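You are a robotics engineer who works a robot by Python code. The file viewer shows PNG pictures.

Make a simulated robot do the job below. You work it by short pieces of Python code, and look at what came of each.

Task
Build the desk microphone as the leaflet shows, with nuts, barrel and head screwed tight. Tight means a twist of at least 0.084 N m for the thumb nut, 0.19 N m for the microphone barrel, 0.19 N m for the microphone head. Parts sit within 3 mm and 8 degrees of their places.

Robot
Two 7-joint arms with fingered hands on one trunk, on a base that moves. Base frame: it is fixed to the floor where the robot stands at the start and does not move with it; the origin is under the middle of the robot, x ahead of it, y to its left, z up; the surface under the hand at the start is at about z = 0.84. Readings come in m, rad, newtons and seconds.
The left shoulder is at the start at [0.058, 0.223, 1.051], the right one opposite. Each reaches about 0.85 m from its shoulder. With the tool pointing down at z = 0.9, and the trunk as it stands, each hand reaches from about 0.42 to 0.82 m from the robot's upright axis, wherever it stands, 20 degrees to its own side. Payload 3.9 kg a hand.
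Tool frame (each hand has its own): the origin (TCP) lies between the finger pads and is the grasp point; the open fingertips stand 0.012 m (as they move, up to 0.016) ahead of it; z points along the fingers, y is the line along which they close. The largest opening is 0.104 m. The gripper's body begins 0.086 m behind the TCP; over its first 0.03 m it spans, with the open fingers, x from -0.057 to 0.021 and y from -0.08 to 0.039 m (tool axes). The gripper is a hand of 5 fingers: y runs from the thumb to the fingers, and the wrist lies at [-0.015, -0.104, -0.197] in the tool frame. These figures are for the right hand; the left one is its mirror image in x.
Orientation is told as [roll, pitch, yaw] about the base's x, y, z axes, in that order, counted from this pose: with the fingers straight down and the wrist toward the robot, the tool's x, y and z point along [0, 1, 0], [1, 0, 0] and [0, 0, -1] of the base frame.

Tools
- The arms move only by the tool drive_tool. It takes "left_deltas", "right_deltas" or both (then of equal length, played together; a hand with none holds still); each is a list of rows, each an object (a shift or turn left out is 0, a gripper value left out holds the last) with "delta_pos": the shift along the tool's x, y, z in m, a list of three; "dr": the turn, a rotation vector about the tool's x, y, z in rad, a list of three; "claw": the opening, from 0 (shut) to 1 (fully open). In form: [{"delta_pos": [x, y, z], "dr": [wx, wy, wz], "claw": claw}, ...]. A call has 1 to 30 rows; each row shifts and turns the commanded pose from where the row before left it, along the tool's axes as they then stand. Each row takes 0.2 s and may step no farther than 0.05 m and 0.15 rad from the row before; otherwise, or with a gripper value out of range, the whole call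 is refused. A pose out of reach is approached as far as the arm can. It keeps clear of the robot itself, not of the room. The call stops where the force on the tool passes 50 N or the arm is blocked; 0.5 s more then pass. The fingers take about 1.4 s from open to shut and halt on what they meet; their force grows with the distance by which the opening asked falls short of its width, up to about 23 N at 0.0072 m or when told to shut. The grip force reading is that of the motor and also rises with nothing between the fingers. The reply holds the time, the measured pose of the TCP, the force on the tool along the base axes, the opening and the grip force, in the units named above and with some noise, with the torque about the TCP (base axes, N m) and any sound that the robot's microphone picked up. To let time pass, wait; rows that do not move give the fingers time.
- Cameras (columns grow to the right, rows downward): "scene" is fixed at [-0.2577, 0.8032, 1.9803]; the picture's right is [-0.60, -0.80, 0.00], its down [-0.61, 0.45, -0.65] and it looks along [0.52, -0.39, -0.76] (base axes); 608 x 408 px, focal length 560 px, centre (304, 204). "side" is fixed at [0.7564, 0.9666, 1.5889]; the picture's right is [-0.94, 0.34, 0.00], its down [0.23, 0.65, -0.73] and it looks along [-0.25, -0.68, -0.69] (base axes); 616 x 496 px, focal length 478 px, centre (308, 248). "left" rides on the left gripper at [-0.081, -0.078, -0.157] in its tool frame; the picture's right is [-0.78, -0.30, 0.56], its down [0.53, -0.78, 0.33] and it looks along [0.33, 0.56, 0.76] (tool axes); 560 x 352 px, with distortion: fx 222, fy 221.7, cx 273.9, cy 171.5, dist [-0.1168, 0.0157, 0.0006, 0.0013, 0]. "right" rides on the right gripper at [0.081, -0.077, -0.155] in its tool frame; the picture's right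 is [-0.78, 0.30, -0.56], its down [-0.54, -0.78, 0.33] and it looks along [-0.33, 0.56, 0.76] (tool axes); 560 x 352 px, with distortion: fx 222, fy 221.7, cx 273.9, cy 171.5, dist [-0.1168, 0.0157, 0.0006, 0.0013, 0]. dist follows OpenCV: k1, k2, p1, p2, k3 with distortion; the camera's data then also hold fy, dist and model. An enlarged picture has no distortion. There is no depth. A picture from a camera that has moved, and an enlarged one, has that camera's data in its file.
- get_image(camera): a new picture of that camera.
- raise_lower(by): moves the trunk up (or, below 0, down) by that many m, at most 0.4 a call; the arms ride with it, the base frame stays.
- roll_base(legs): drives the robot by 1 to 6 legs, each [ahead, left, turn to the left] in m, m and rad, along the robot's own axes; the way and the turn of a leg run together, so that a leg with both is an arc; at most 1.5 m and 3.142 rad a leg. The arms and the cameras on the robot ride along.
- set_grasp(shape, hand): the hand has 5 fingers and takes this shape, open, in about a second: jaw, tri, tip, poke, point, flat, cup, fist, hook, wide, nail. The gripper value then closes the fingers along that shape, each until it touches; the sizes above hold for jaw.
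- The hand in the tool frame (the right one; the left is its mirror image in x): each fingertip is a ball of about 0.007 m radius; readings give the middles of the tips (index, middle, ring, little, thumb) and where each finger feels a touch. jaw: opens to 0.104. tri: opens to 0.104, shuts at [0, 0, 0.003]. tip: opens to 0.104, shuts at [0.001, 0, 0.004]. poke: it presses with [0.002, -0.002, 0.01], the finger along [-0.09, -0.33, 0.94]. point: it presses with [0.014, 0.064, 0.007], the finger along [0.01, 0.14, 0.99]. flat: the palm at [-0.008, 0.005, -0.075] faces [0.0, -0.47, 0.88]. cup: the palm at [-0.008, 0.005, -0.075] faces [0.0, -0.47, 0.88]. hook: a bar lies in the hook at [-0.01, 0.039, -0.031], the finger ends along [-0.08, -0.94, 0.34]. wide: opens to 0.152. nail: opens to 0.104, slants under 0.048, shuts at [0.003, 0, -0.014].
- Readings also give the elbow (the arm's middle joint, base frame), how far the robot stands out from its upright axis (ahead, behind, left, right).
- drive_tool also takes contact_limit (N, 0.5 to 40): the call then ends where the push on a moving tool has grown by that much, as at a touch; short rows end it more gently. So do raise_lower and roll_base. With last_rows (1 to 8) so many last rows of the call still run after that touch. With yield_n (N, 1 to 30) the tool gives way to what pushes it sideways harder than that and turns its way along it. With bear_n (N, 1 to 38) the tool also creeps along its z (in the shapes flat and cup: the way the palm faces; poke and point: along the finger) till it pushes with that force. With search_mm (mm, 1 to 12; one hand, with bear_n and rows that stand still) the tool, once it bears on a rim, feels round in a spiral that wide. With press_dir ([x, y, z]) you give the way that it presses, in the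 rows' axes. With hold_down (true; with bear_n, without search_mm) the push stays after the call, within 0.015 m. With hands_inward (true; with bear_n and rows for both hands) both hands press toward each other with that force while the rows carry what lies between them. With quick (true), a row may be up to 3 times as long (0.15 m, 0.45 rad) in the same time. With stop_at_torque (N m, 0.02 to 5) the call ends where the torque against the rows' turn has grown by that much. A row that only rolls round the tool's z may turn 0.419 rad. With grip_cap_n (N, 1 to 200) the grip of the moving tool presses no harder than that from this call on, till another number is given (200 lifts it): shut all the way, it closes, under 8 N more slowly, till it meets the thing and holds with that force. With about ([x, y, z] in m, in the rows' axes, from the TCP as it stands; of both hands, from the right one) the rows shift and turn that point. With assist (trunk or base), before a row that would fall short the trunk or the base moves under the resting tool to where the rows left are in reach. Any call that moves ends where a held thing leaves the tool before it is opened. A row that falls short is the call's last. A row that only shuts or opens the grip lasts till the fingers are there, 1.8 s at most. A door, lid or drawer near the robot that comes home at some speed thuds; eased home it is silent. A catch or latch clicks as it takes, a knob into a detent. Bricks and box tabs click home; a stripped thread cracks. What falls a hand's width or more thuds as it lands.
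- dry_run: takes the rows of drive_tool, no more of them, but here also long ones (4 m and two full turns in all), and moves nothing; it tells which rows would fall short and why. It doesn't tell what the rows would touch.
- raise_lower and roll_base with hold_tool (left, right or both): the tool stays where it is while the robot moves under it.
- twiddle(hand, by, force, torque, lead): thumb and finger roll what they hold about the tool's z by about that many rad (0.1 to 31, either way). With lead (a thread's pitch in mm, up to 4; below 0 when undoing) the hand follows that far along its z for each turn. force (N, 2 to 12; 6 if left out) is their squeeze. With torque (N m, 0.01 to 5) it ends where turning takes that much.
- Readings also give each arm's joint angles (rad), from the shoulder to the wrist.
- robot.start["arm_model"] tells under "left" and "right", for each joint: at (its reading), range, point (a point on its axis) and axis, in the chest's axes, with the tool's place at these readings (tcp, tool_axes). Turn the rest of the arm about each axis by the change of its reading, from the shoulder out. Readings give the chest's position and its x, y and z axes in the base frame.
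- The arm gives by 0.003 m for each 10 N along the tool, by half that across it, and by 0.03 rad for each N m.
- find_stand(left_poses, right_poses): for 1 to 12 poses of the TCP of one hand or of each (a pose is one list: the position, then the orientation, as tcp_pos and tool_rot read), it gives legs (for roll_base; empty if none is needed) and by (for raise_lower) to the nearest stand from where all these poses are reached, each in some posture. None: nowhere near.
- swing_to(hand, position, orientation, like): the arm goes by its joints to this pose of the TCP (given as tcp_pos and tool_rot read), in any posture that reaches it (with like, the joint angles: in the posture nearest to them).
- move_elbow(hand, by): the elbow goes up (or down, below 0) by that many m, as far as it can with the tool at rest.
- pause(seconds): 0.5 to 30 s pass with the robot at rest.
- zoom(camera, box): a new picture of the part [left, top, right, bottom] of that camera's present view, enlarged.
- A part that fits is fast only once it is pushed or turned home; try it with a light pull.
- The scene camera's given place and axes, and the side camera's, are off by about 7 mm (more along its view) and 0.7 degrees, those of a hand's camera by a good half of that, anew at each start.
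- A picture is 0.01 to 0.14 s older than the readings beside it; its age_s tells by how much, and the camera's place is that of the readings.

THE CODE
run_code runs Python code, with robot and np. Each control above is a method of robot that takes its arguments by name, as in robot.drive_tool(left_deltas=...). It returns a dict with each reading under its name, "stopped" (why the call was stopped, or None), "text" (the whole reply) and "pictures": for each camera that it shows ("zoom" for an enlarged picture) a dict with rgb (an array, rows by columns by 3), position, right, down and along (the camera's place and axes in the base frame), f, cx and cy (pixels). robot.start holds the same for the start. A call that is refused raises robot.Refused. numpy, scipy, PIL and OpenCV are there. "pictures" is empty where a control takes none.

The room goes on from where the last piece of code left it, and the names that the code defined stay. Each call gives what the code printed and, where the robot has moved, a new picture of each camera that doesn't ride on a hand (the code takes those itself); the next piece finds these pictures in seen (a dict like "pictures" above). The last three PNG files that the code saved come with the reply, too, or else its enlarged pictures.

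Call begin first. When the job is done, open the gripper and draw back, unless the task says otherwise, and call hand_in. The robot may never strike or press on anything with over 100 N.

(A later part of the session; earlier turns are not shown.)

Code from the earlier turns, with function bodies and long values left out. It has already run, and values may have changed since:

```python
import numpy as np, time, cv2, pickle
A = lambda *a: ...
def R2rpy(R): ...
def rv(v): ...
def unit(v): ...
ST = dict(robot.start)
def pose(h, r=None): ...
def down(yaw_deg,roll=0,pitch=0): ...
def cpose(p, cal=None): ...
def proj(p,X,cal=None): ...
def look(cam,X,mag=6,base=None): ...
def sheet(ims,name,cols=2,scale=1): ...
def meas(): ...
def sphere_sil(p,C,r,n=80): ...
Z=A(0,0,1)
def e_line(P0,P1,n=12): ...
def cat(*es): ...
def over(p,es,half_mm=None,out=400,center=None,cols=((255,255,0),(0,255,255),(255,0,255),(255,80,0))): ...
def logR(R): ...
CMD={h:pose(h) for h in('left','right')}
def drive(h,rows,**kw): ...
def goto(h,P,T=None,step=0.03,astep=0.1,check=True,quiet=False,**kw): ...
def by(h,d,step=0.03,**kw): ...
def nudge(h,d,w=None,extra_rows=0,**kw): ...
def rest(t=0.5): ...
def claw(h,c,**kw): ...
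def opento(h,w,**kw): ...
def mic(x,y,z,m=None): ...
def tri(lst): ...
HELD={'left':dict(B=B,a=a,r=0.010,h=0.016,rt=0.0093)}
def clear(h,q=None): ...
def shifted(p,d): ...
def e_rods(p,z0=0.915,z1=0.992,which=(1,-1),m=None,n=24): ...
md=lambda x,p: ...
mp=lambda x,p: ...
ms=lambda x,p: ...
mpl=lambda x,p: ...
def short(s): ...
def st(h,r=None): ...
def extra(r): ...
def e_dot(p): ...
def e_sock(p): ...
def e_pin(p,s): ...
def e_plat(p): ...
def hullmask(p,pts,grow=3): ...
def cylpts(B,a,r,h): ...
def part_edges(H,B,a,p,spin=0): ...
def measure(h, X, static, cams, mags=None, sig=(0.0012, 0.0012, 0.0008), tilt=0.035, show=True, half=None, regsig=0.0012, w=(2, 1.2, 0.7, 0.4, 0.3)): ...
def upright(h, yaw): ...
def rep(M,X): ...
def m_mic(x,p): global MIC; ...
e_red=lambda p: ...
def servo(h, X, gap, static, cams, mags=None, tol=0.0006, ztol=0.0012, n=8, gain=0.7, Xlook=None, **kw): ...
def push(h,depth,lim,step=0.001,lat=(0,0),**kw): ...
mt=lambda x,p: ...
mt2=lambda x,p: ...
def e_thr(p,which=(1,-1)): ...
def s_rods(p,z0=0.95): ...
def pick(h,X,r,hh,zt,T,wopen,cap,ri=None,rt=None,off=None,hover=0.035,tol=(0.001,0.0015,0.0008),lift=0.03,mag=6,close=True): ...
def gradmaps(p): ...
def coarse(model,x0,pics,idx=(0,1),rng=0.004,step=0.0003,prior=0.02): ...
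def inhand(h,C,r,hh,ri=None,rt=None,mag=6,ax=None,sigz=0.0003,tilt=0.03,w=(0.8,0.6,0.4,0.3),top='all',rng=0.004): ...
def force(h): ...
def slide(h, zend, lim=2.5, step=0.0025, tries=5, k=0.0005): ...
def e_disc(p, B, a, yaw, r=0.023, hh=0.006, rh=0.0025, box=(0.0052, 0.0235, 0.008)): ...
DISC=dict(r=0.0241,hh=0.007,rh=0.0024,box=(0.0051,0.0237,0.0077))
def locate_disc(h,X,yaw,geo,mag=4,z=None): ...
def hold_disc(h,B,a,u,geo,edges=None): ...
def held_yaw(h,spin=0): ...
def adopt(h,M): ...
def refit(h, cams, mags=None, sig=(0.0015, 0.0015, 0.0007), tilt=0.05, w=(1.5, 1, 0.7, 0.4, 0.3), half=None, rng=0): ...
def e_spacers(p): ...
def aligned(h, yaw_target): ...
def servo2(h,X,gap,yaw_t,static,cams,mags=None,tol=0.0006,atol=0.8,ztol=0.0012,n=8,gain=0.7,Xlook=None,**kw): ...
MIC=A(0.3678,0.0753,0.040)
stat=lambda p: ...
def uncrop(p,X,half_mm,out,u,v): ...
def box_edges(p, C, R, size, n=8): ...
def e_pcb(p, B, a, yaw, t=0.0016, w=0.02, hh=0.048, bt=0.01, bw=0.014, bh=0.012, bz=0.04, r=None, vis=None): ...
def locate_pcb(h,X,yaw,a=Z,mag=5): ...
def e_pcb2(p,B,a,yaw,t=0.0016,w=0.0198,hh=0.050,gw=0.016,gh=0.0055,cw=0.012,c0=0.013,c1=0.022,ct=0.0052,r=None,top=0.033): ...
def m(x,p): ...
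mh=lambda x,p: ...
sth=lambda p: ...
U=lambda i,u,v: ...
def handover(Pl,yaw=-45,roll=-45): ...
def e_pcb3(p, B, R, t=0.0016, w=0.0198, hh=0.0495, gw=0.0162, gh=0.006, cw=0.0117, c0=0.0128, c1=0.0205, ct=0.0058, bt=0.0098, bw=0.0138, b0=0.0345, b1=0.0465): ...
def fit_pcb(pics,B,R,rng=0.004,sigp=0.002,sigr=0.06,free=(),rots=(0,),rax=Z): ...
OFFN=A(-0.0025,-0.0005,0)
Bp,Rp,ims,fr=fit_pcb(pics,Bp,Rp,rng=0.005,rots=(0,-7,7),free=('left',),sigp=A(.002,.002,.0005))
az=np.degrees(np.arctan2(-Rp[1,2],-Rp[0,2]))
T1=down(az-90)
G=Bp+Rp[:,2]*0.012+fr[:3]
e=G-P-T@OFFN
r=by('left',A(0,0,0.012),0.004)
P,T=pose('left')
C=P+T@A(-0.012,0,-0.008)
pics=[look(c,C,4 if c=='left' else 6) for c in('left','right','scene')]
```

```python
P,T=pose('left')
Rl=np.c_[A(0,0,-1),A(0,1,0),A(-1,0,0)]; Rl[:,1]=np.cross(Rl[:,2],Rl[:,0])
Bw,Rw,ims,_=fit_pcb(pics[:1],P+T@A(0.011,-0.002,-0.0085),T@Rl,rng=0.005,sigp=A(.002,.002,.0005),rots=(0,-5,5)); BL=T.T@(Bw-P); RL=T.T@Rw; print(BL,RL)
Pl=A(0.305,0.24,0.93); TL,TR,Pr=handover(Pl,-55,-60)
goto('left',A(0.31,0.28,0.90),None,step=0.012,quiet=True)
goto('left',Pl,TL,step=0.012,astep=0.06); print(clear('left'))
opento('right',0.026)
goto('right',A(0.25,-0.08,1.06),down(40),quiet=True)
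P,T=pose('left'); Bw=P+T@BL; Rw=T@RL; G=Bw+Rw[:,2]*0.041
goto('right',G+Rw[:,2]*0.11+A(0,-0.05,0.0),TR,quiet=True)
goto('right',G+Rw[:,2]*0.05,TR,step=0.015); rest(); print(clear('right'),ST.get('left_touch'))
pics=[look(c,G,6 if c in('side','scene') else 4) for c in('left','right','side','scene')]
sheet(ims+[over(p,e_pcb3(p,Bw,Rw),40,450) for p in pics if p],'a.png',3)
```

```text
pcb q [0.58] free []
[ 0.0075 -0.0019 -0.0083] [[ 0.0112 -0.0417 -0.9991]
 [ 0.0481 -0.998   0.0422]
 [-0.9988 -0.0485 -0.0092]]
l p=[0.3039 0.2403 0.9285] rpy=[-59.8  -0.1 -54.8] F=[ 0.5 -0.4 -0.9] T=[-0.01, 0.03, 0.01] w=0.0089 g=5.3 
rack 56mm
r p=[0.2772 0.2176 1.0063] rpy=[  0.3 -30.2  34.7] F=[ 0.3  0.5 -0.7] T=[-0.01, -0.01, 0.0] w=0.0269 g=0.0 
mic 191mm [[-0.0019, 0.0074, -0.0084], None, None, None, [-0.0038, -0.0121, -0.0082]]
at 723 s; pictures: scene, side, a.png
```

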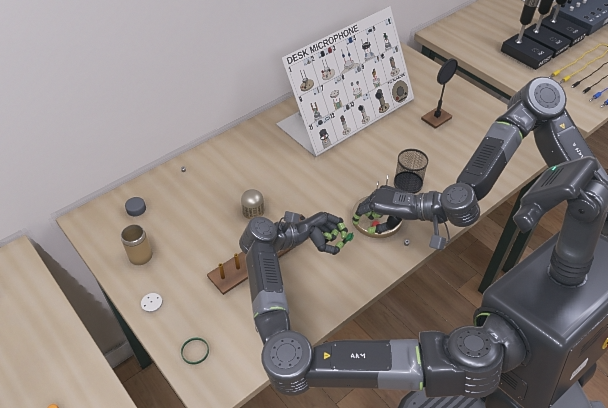

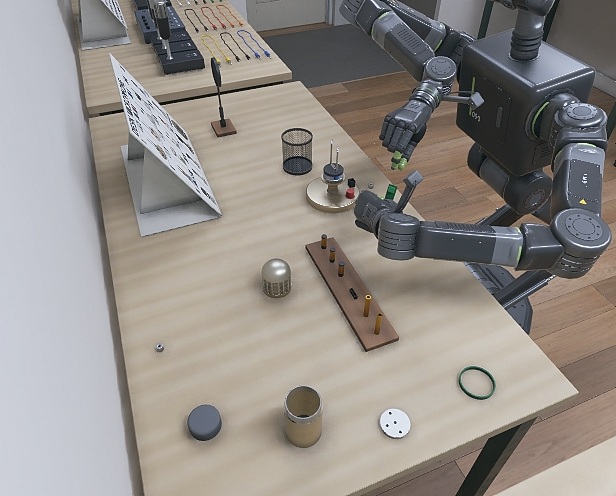

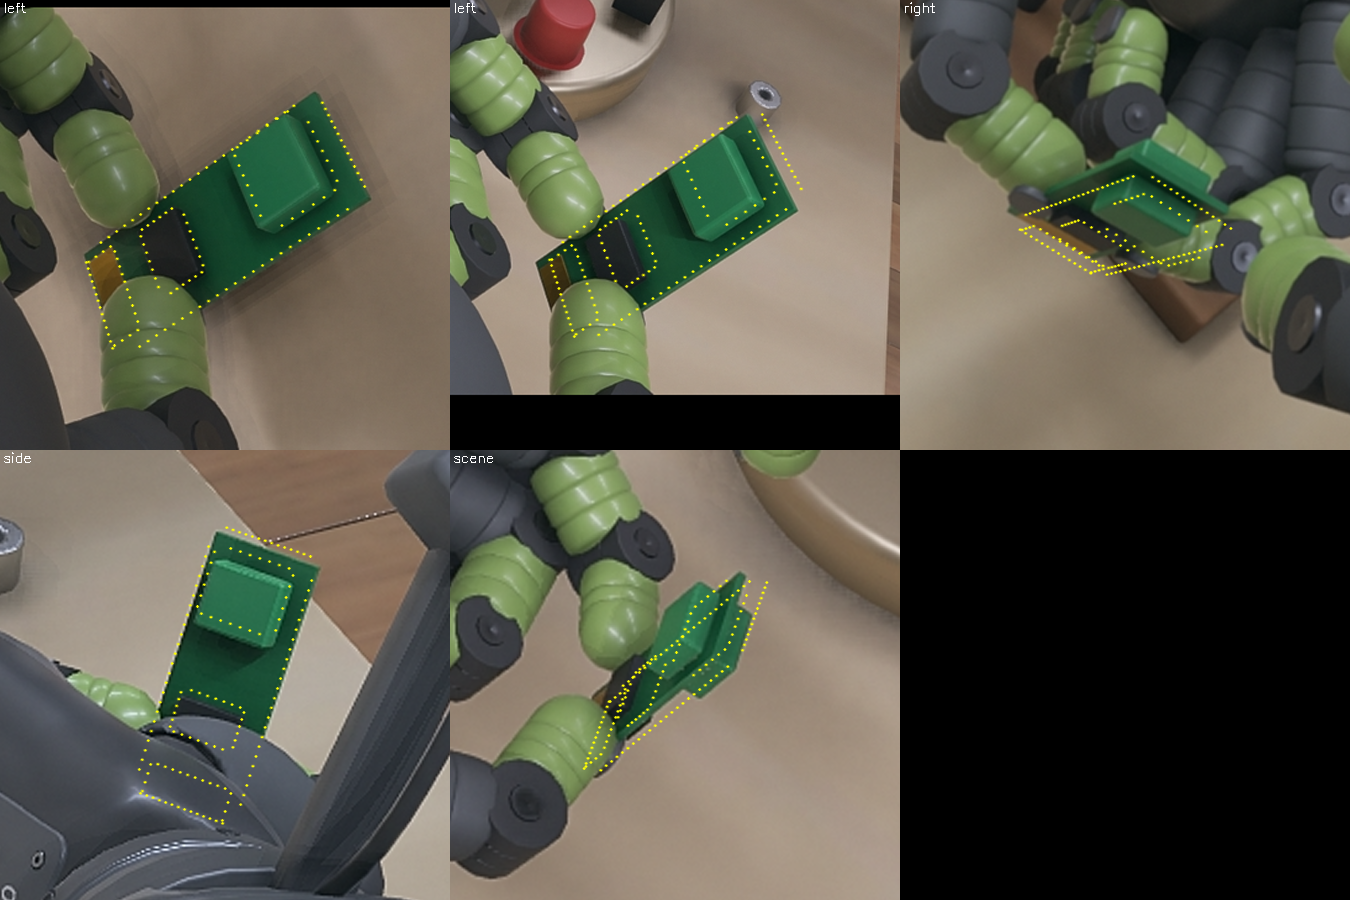

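```python
def unover(p,e,half,out,u,v):
    uv=proj(p,e[0]); c=(uv.min(0)+uv.max(0))/2; o,R=cpose(p); s=p['f']/((e[0].mean(0)-o)@R)[2]/1000; k=out/(2*half*s)
    return (p,c[0]+(u%out-out/2)/k,c[1]+(v%out-out/2)/k)
U=lambda i,u,v: unover(pics[i],e_pcb3(pics[i],Bw,Rw),40,450,u,v)
tA,e=tri([U(0,748,115),U(2,217,532),U(3,741,573)]); print(tA,e)
tB,e=tri([U(0,797,210),U(2,319,568),U(1,1148,142)]); print(tB,e)
bA,e=tri([U(0,537,263),U(3,595,694)]); print(bA,e,np.linalg.norm(tA-bA))
az_=unit(tA-bA); u_=unit(tA-tB); u_=unit(u_-az_*(u_@az_)); 
if u_@Rw[:,1]<0: u_=-u_
R1=np.c_[np.cross(u_,az_),u_,az_]; B1=(tA+tB)/2-az_*0.0495; print(np.degrees(logR(R1@Rw.T)))
Bw2,Rw2,ims,fr=fit_pcb(pics,B1,R1,rng=0,free=('left','right')); print(np.degrees(logR(Rw2@Rw.T)),Bw2)
sheet(ims,'a.png',4)
```

```text
[0.3001 0.2284 0.9697] [0.6 0.5 0.2]
[0.2894 0.2455 0.9719] [1.4 0.3 1.5]
[0.319  0.2436 0.9266] [0.6 0.6] 0.04946289218696864
[ 0.5385  0.9565 -2.9144]
 pcb q [0.55, 0.23, 0.6, 0.24] free [-0.6  1.9  0.6  0.9 -0.9  1. ]
[-2.0515  0.4303 -0.1976] [0.3138 0.2512 0.9274]
at 723 s; pictures: a.png
```

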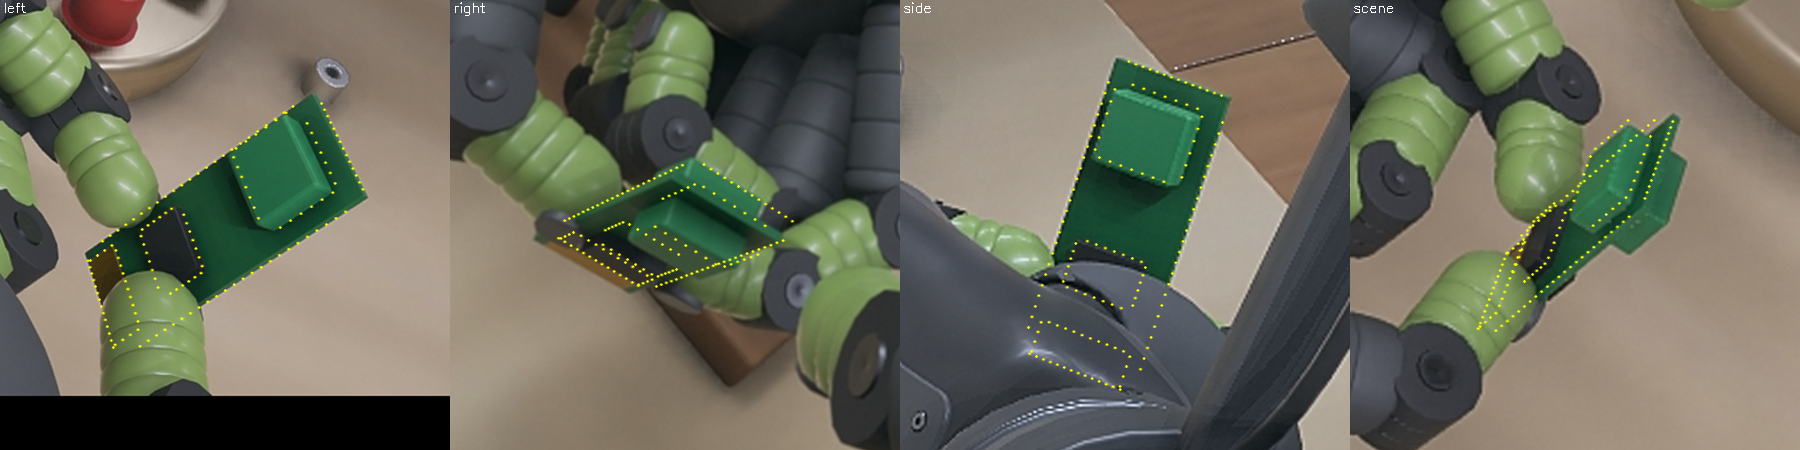

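```python
Rm=rv(0.5*logR(R1@Rw2.T))@Rw2; Bm=(B1+Bw2)/2
G=Bm+Rm[:,2]*0.0405; ny=Rm[:,0]*np.sign(Rm[:,0]@TR[:,1]); TG=np.c_[np.cross(ny,-Rm[:,2]),ny,-Rm[:,2]]; print(np.degrees(R2rpy(TG)))
OFFT=A(0,-0.0005,0.0037)
goto('right',G+Rm[:,2]*0.02-TG@OFFT,TG,step=0.01,quiet=True)
goto('right',G-TG@OFFT,TG,step=0.004,contact_limit=2); rest()
P,T=pose('right'); t=np.array(ST['right_fingertips']); tips=np.array([P+T@t[0],P+T@t[4],P+T@(t[0]+t[4])/2])
pics=[look(c,G,6 if c in('side','scene') else 4) for c in('left','right','side','scene')]
sheet([over(p,[tips,np.array([G,G+ny*0.005,G-ny*0.005]),np.vstack([sphere_sil(p,c_,0.007,30) for c_ in tips[:2]])],30,600,center=G) for p in pics],'a.png',2); print(ST.get('left_touch'),ST['left_grip_width'])
```

```text
[  3.592  -28.5202  30.7512]
r p=[0.2979 0.2393 0.9665] rpy=[  3.6 -28.6  31. ] F=[ 0.9 -0.2  0.2] T=[-0.01, 0.01, -0.01] w=0.0269 g=0.1 
[[-0.0021, 0.0069, -0.0088], None, None, None, [-0.0032, -0.0115, -0.0077]] 0.009
at 727 s; pictures: scene, side, a.png
```

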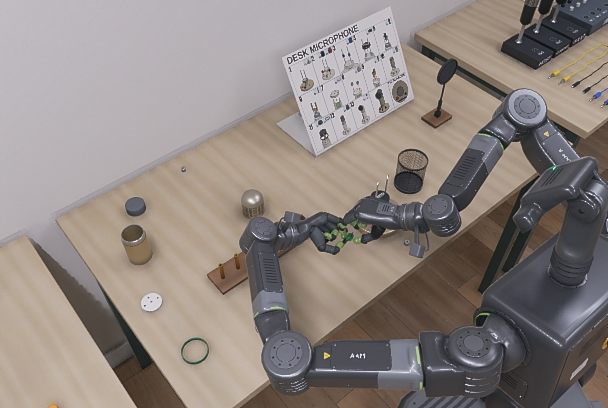

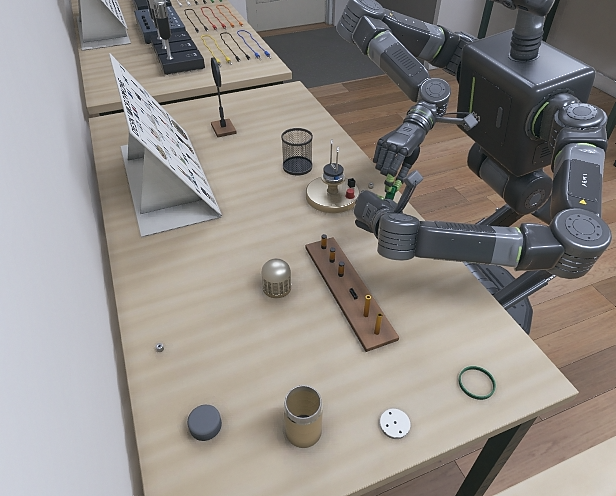

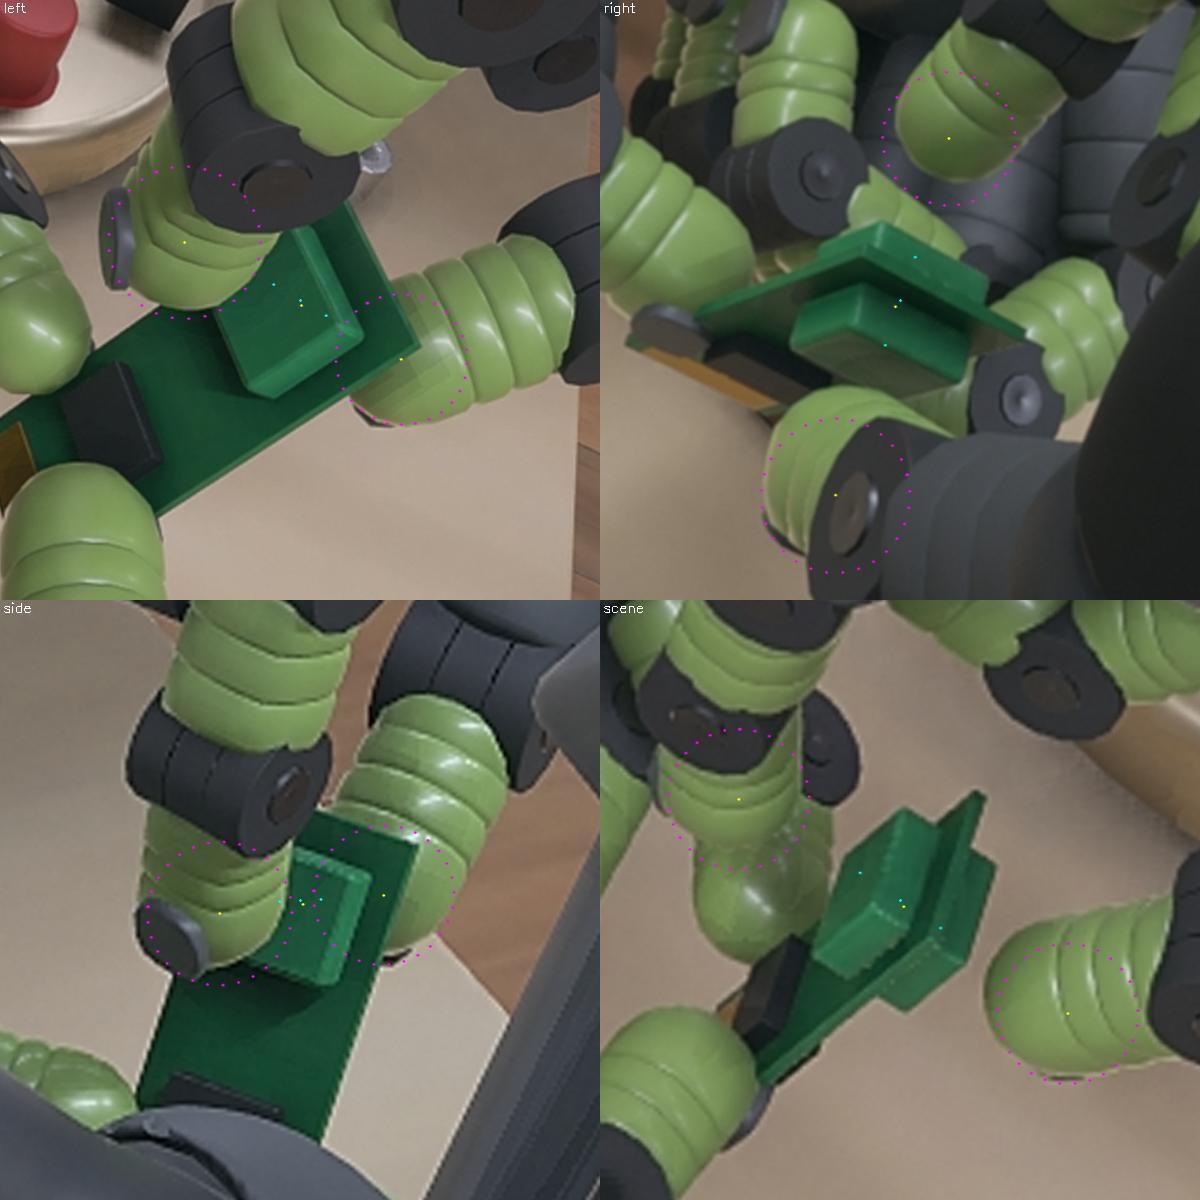

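```python
nudge('right',T@A(0.0015,0,0.0008)); rest(); print(T.T@(pose('right')[0]-P)*1000)
claw('right',0,grip_cap_n=7); rest(); print(st('right'),ST.get('right_touch'),st('left'),ST.get('left_touch'))
pics=[look(c,G,6 if c in('side','scene') else 4) for c in('left','right','side','scene')]
sheet([over(p,[G],30,400,center=G) for p in pics],'a.png',4)
```

```text
[ 1.2838 -0.0724  1.1818]
r p=[0.2976 0.2407 0.965 ] rpy=[  3.6 -28.6  31. ] F=[ 0.7  0.  -0.1] T=[0.0, 0.05, 0.0] w=0.0085 g=7.0 [[0.0009, 0.0015, 0.0038], None, None, None, [0.0017, -0.0099, 0.0031]] l p=[0.3032 0.242  0.9291] rpy=[-59.9  -0.5 -54.7] F=[-0.4 -0.3  0.4] T=[-0.03, 0.01, 0.01] w=0.0092 g=5.3 [[-0.0021, 0.0076, -0.0088], None, None, None, [-0.0042, -0.0117, -0.0079]]
at 730 s; pictures: scene, side, a.png
```

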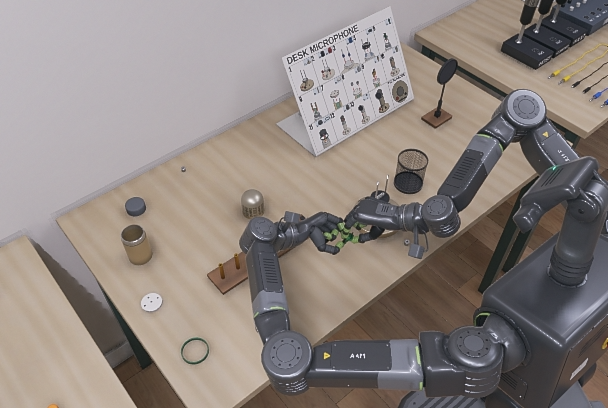

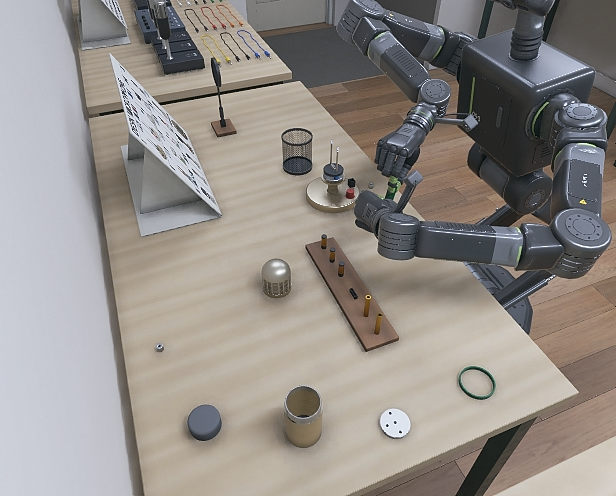

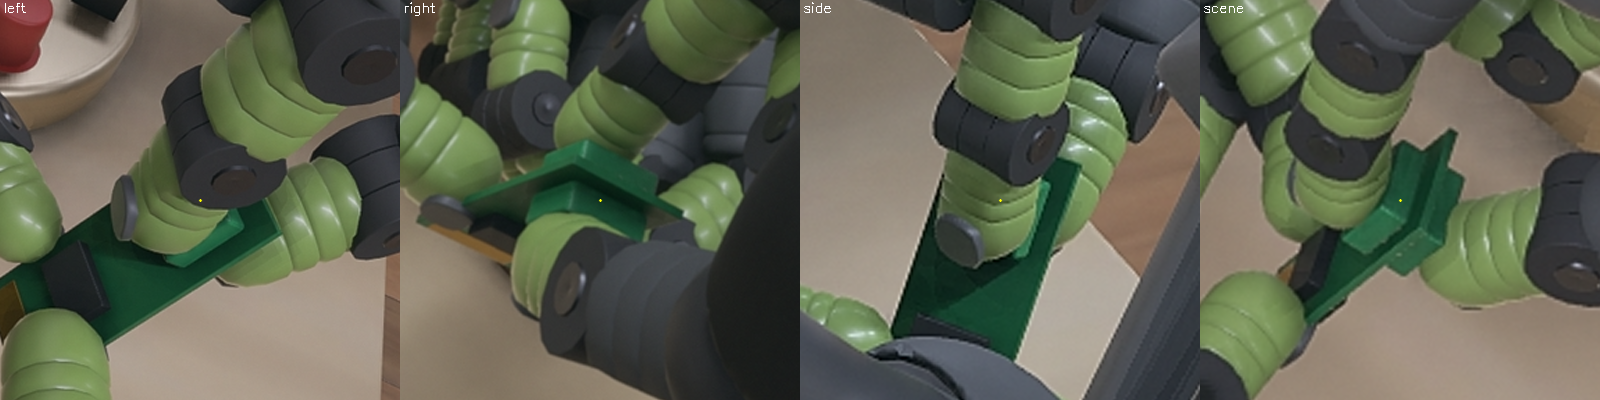

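```python
opento('left',0.038); rest(); print(st('right'),ST.get('right_touch'),ST.get('left_touch'))
P,T=CMD['right']; goto('right',P-T[:,2]*0.04,None,step=0.006,contact_limit=3)
goto('left',A(0.32,0.36,1.0),down(-20,-20,0),step=0.025,quiet=True); goto('left',A(0.30,0.44,1.04),down(10),quiet=True)
goto('right',A(0.28,0.20,1.05),down(2),step=0.015,astep=0.07); rest()
P,T=pose('right'); print(ST.get('right_touch'))
Rl=np.c_[A(0,1,0),A(1,0,0),A(0,0,-1)]; Rl[:,1]=np.cross(Rl[:,2],Rl[:,0])
C=P+T@A(0,0,0.02); pics=[look(c,C,6 if c in('side','scene') else 4) for c in('right','side','scene')]
Bw,Rw,ims,fr=fit_pcb(pics,P+T@A(0.001,-0.003,0.044),T@Rl,rng=0.005,free=('right',),rots=(0,-4,4),rax=A(0,1,0)); print(T.T@(Bw+fr-P),np.degrees(logR(Rw@(T@Rl).T)))
sheet(ims,'a.png',3)
```

```text
r p=[0.2975 0.2407 0.9652] rpy=[  3.6 -28.6  31. ] F=[-0.1  0.2 -0.2] T=[0.0, -0.01, 0.03] w=0.0085 g=7.0 [[0.0013, 0.002, 0.0045], None, None, None, [-0.0002, -0.0097, 0.003]] None
r p=[0.2831 0.2293 1.0009] rpy=[  3.6 -28.6  31. ] F=[ 0.1  0.7 -0.5] T=[-0.01, 0.0, -0.03] w=0.0085 g=7.2 
r p=[0.2792 0.1997 1.0515] rpy=[ 0.1 -0.1  2. ] F=[ 0.1 -0.1  0. ] T=[0.02, -0.01, 0.0] w=0.0077 g=6.6 
[[0.0007, 0.0033, 0.0029], None, None, None, [0.0005, -0.0092, 0.003]]
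 pcb q [0.48, 0.7, 0.55] free [ 0.2  1.4 -0.3]
[ 0.     -0.0031  0.0434] [-0.2054  2.1134  1.5414]
at 743 s; pictures: scene, side, a.png
```

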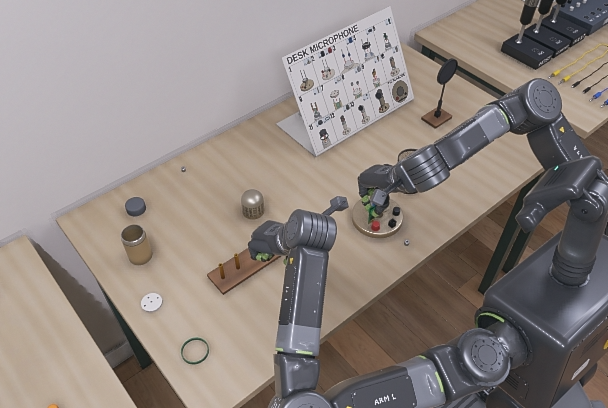

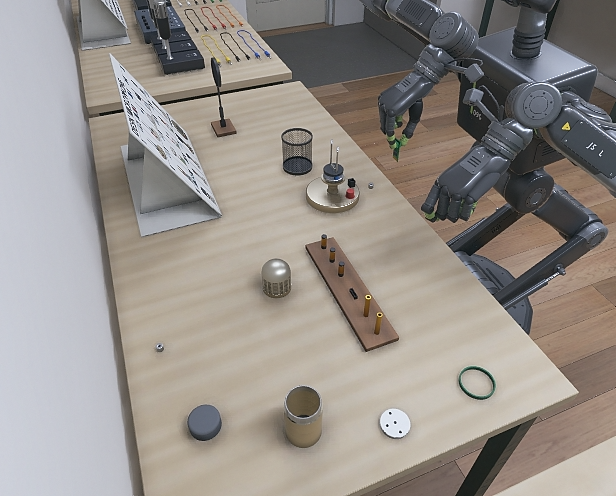

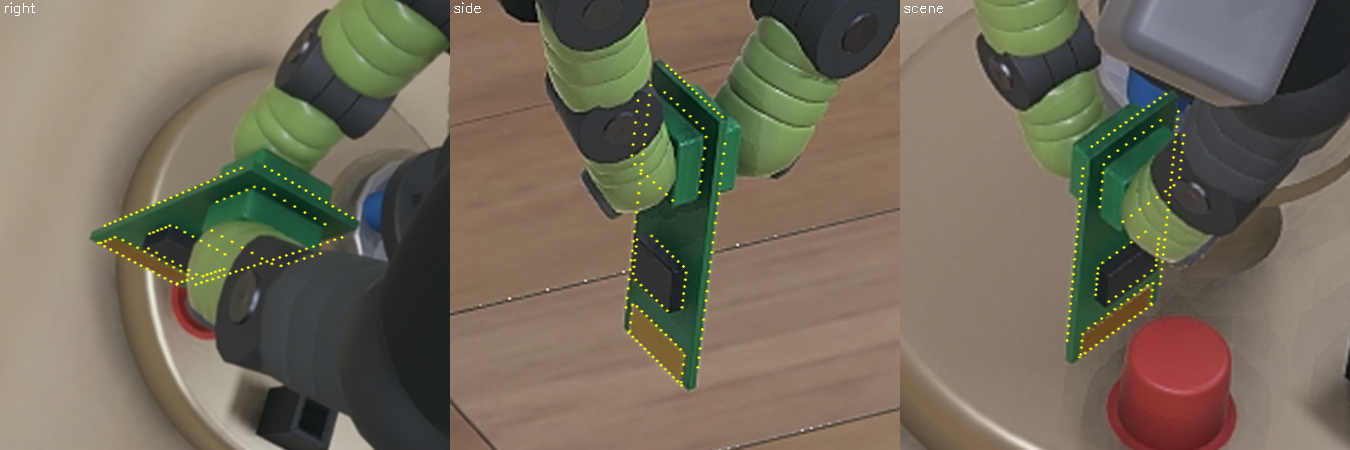

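```python
lib = r'''
ZD=0.9198
def e_pcb4(p,B,a,yaw,**kw):
    u=unit(np.cross(np.cross(a,A(np.cos(yaw),np.sin(yaw),0)),a)); R=np.c_[np.cross(u,a),u,a]; o,_=cpose(p); s=1 if (o-B)@R[:,0]>0 else -1; sy=1 if (o-B)@u>0 else -1
    t=0.0016;w=0.0198;hh=0.0495;gw=0.0162;gh=0.006
    c=lambda x,y,z: B+R@A(s*x,sy*y,z)
    return cat(e_line(c(-t/2,w/2,0),c(-t/2,w/2,hh),28),e_line(c(t/2,-w/2,0),c(t/2,-w/2,0.026),18),e_line(c(t/2,w/2,0),c(t/2,gw/2,0),3),
        e_line(c(t/2,gw/2,gh),c(t/2,-gw/2,gh),16),e_line(c(t/2,gw/2,0),c(t/2,gw/2,gh),7),e_line(c(t/2,-gw/2,0),c(t/2,-gw/2,gh),5),e_line(c(t/2,gw/2,0),c(t/2,-gw/2,0),14),e_line(c(-t/2,w/2,hh),c(-t/2,-w/2,hh),10))
def s_disc(p): return cat(e_disc(p,mic(0.0001,0.0002,ZD),Z,MIC[2]+np.pi/2+0.005,**DISC),e_rods(p,0.935,0.98,n=12))
def servo3(h,X,gap,static,cams,mags=None,yaw_t=None,tol=0.0006,atol=1.5,ztol=0.0013,n=8,Xlook=None,minq=0.15,**kw):
    # safe version: stops when the fit is poor; M['ok'] tells whether it is lined up
    log=[]; ok=False
    for k in range(n):
        rest(); M=measure(h,X if Xlook is None else Xlook,static,cams,mags,**kw); e=X+A(0,0,gap)-M['B']; dy=0
        if yaw_t is not None: dy=(yaw_t-held_yaw(h,M['spin'])+np.pi)%(2*np.pi)-np.pi
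        M['dyaw']=dy; log.append((-e*1000).round(1).tolist()+([float(round(-np.degrees(dy),1))] if yaw_t is not None else []))
        if sorted(M['q'])[-min(2,len(M['q']))]<minq: print(' poor fit'); break
        if np.linalg.norm(e[:2])<tol and abs(e[2])<ztol and abs(np.degrees(dy))<atol: ok=True; break
        if k==n-1: break
        if np.linalg.norm(e[:2])>0.005 or abs(dy)>0.12: print(' too far'); break
        g=0.85 if k==0 else 0.5; d=e*g
        if abs(e[2])>0.003: d[2]=e[2]*0.85
        nudge(h,d,A(0,0,dy*0.7) if abs(np.degrees(dy))>0.6 else None)
    M['ok']=ok; print(' servo',ok,log); rep(M,X); return M
'''
open('lib11.py','a').write(lib); exec(lib)
u=Rw[:,1]*np.sign(Rw[1,1])
hold_disc('right',T.T@(Bw-P),T.T@Rw[:,2],T.T@u,dict(r=0.0102,hh=0.0495),e_pcb4)
SL=mic(0.0001,0.0002,ZD+0.0147); YT=MIC[2]+np.pi/2+0.005
Tw=aligned('right',YT); B=HELD['right']['B']; print(np.degrees(R2rpy(Tw)))
goto('right',mic(0,0,1.012)-Tw@B,Tw,step=0.02,quiet=True); rest()
M=measure('right',mic(0,0,1.0),s_rods,['side','scene'],half=40,sig=(.002,.002,.0015)); rep(M,mic(0,0,1.012)); ims=M['ims']; print(np.degrees(held_yaw('right',M['spin'])-YT))
if np.linalg.norm((M['B']-SL)[:2])<0.003:
    adopt('right',M); Tw=aligned('right',YT); B=HELD['right']['B']
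    goto('right',mic(0,0,1.003)-Tw@B,Tw,step=0.005,quiet=True)
    goto('right',SL+A(0,0,0.006)-Tw@B,Tw,step=0.005,contact_limit=2); rest()
    M=measure('right',SL+A(0,0,0.012),s_disc,['side','scene'],half=40,sig=(.0015,.0015,.0015)); rep(M,SL); ims+=M['ims']; print(np.degrees(held_yaw('right',M['spin'])-YT))
sheet(ims,'a.png',4)
```

```text
[ 0.1568 -2.1204  1.0378]
 off mm [-0.73  0.48 -0.84] tilt [-0.2 -0.3] q [0.86, 0.78] regq [0.81, 0.84] reg [[-0.2, -0.3, 0.5], [0.0, -0.1, 0.1]]
2.9966400133368425
r p=[0.3699 0.0769 0.9837] rpy=[-0.1 -1.8 -2.2] F=[-0.1 -1.3 -0.3] T=[0.02, -0.02, 0.0] w=0.0071 g=7.1 
 off mm [ 0.42 -0.42  5.4 ] tilt [-0.2  0.7] q [0.67, 0.68] regq [0.36, 0.43] reg [[0.1, 0.6, 0.3], [-0.4, 0.6, 0.5]]
1.180309847587547
at 751 s; pictures: scene, side, a.png
```

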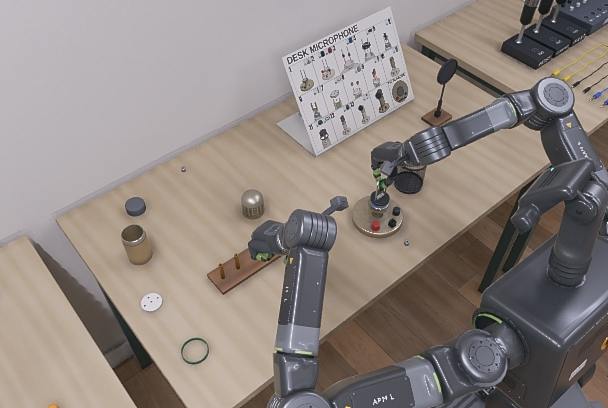

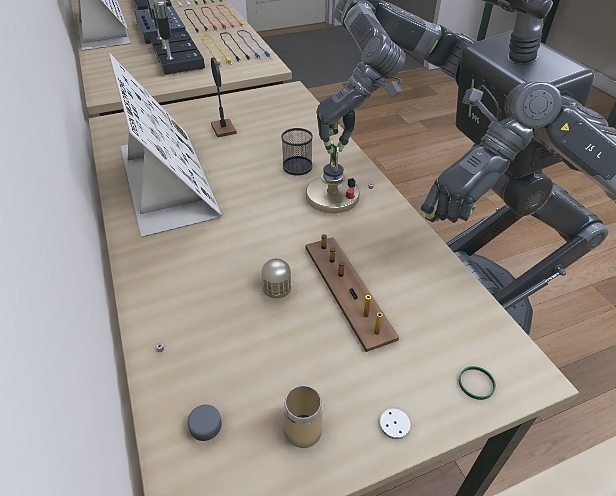

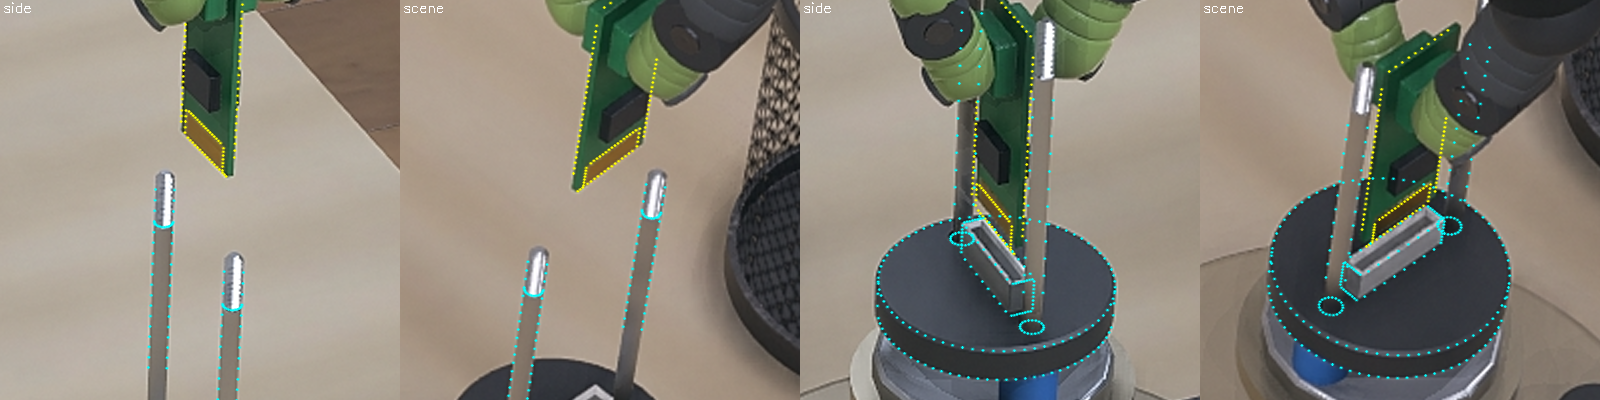

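```python
adopt('right',M)
M=servo3('right',SL,0.0028,s_disc,['side','scene'],yaw_t=YT,Xlook=SL+A(0,0,0.012),half=30,sig=(.0015,.0015,.0015),tol=0.0007,atol=2)
ims=M['ims']
if M['ok']:
    push('right',0.008,1.8,lat=-(M['B']-SL)[:2]*0.4)
    M=measure('right',SL+A(0,0,0.012),s_disc,['side','scene'],half=30,sig=(.0015,.0015,.0015)); rep(M,SL); ims+=M['ims']
sheet(ims,'a.png',4)
```

```text
servo True [[0.4, -0.4, 2.6, 1.2], [-0.2, 0.5, 2.1, -0.6], [0.1, 0.3, 1.0, -0.3]]
 off mm [0.08 0.3  3.81] tilt [-0.   0.2] q [0.82, 0.76] regq [0.36, 0.42] reg [[0.1, 0.6, 0.3], [-0.4, 0.6, 0.4]]
r p=[0.3698 0.0764 0.9734] rpy=[-0.1 -1.6 -2.8] F=[ 0.1  0.2 -0.1] T=[0.0, 0.03, 0.02] w=0.0071 g=6.8 | None 
 off mm [ 0.02 -0.56 -3.89] tilt [ 0.  -0.8] q [0.69, 0.73] regq [0.29, 0.39] reg [[0.3, 0.7, 0.5], [-0.4, 0.6, 0.5]]
at 756 s; pictures: scene, side, a.png
```

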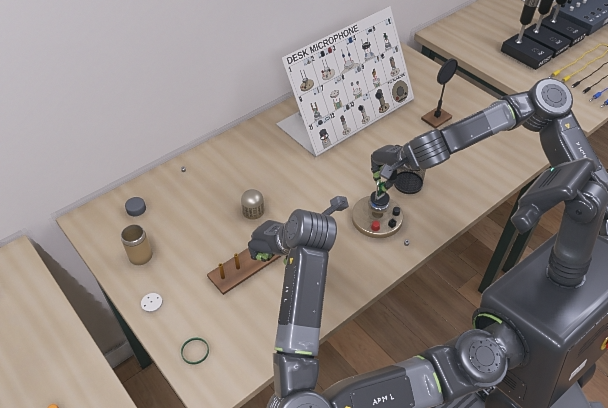

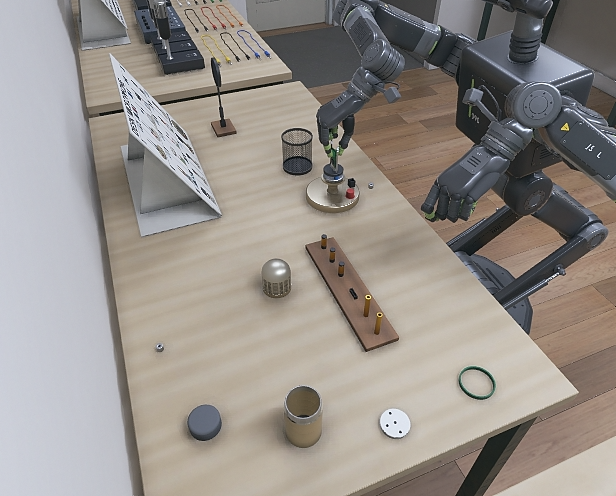

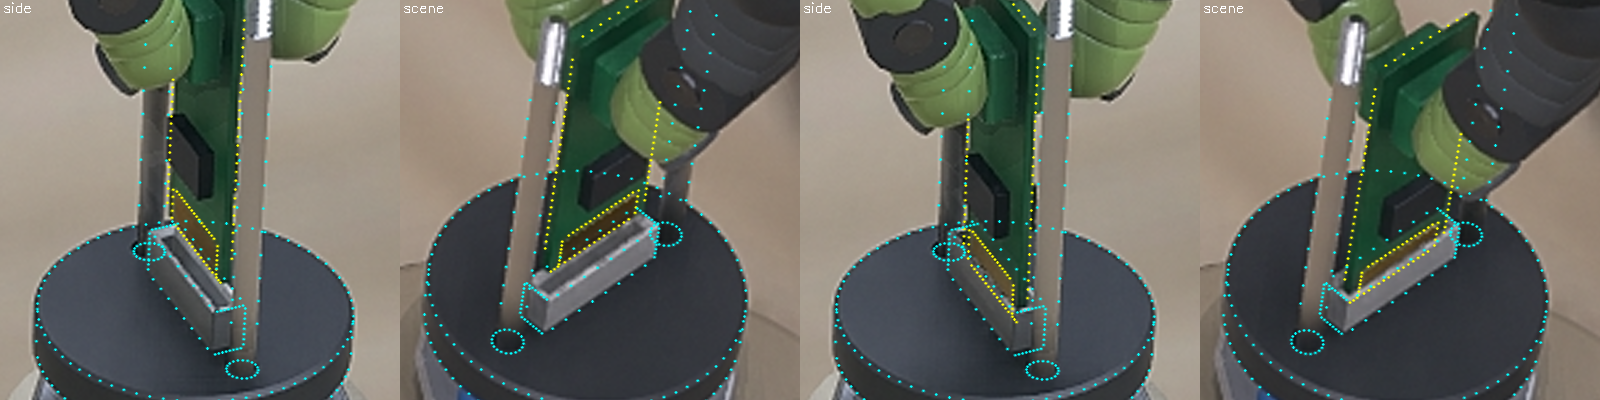

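```python
push('right',0.007,3.5,step=0.0007)
M=measure('right',SL+A(0,0,0.012),s_disc,['side','scene'],half=30,sig=(.0015,.0015,.0015)); rep(M,SL); print(ST.get('right_touch'))
sheet(M['ims'],'a.png',4)
```

```text
r p=[0.3698 0.077  0.9694] rpy=[-0.1 -1.6 -2.8] F=[0.3 0.2 2.2] T=[0.01, -0.02, 0.03] w=0.0074 g=6.9 | stopped in row 10 (right hand): touch 
 off mm [ 0.18  0.3  -9.12] tilt [0.3 0.4] q [0.53, 0.44] regq [0.29, 0.31] reg [[0.2, 0.9, 0.6], [-0.7, 0.6, 0.3]]
[[0.0012, 0.0036, 0.0042], None, None, None, [0.0011, -0.0092, 0.003]]
at 759 s; pictures: scene, side, a.png
```

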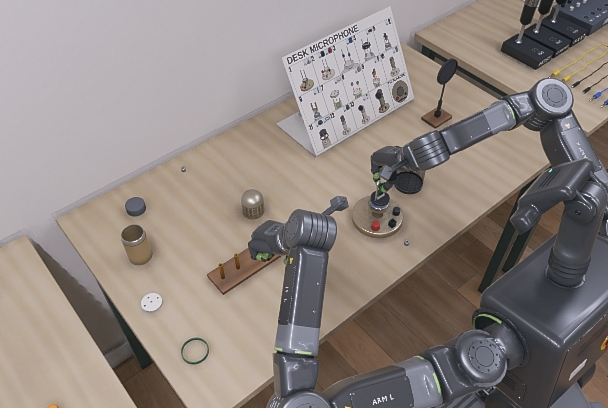

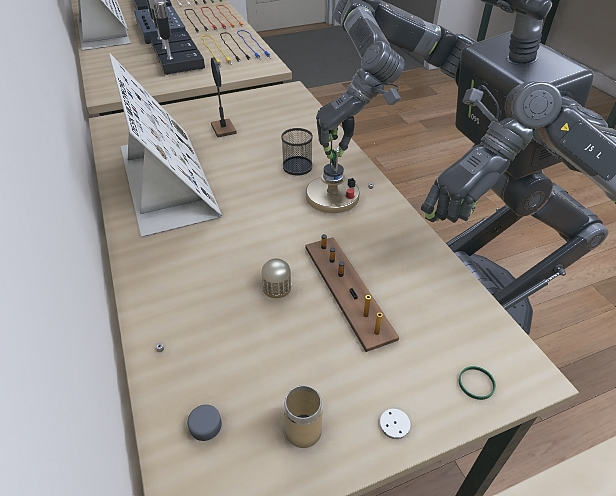

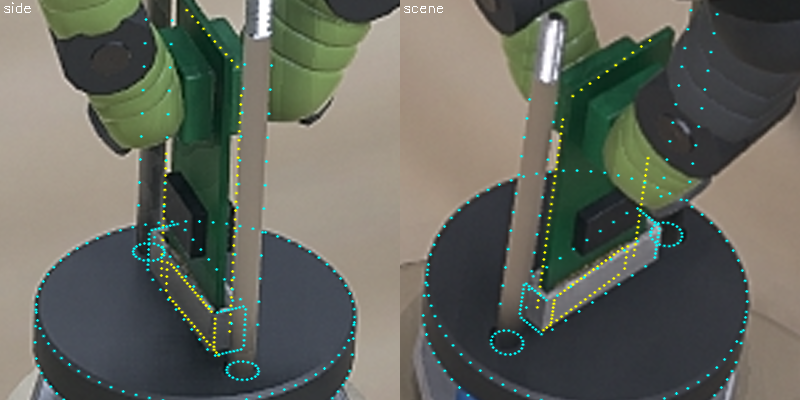

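```python
r=drive('right',[{'claw':0.0},{}],grip_cap_n=13); print(st('right'),extra(r))
for f in (5,8):
    r=drive('right',[{}]*6,bear_n=f,press_dir=(CMD['right'][1].T@A(0,0,-1)).tolist()); print(st('right'),extra(r),ST.get('right_touch'))
M=measure('right',SL+A(0,0,0.012),s_disc,['side','scene'],half=30,sig=(.0015,.0015,.0015)); rep(M,SL)
sheet(M['ims'],'a.png',4)
```

```text
r p=[0.3703 0.0754 0.9707] rpy=[-0.1 -1.7 -3. ] F=[ 0.3 -0.   1.6] T=[0.03, -0.02, -0.04] w=0.0062 g=13.3 
r p=[0.3684 0.0786 0.9685] rpy=[ 0.2 -1.9 -2.5] F=[0.  1.4 3.9] T=[0.07, 0.0, 0.09] w=0.0038 g=12.7  [[0.0017, 0.0017, 0.0027], None, None, None, [-0.0002, -0.0065, 0.0028]]
r p=[0.3693 0.0774 0.9656] rpy=[-0.1 -1.7 -2.8] F=[-0.2 -1.   0.2] T=[-0.02, -0.03, -0.02] w=0.0 g=5.0 STOP=stopped in row 2 (right hand): the held thing left the tool  [None, [-0.0141, 0.0028, -0.0301], None, None, [-0.0017, -0.0073, 0.0031]]
 off mm [  0.55  -0.09 -10.69] tilt [-2.2  1.3] q [0.37, 0.37] regq [0.14, 0.2] reg [[0.8, 0.4, -0.8], [-1.0, -0.7, -0.0]]
at 763 s; pictures: scene, side, a.png
```

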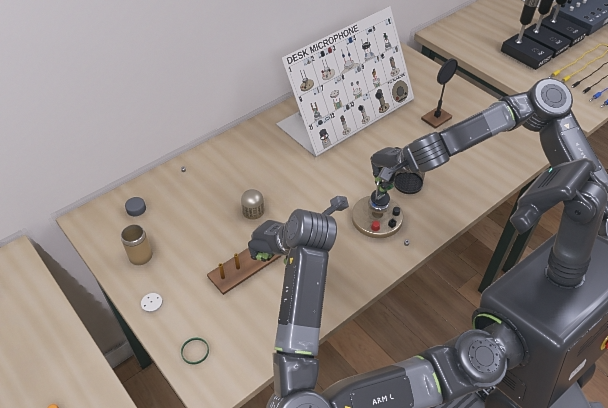

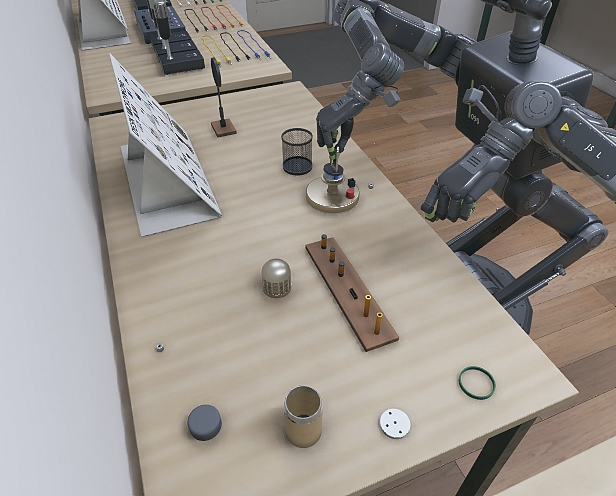

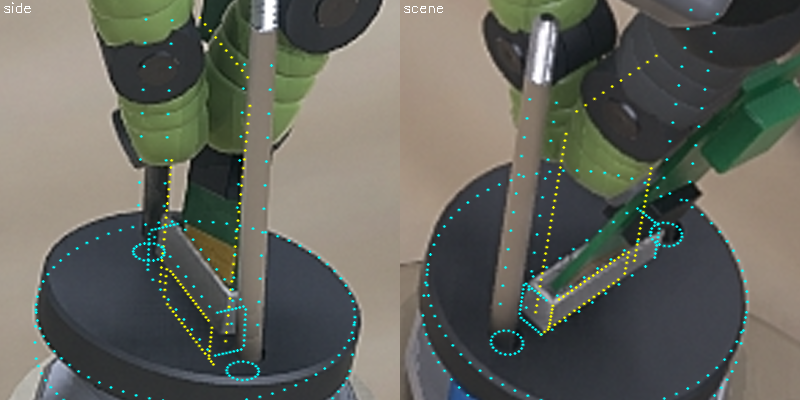

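```python
C=mic(-0.01,0,0.95)
pics=[look('side',C,5),look('scene',C,5),look('right',C,3),look('left',C,4)]
sheet([over(p,[C],50,640) for p in pics if p],'a.png',2); print(st('right'),ST['right_fingertips'])
```

```text
r p=[0.3693 0.0774 0.9656] rpy=[-0.1 -1.7 -2.8] F=[-0.2 -1.   0.2] T=[-0.02, -0.03, -0.02] w=0.0 g=5.0 STOP=stopped in row 2 (right hand): the held thing left the tool [[0.0008, 0.0054, 0.0043], [-0.0091, -0.0032, -0.0481], [-0.0251, -0.007, -0.0547], [-0.0362, -0.0072, -0.062], [0.0021, -0.0061, 0.0035]]
at 766 s; pictures: a.png
```

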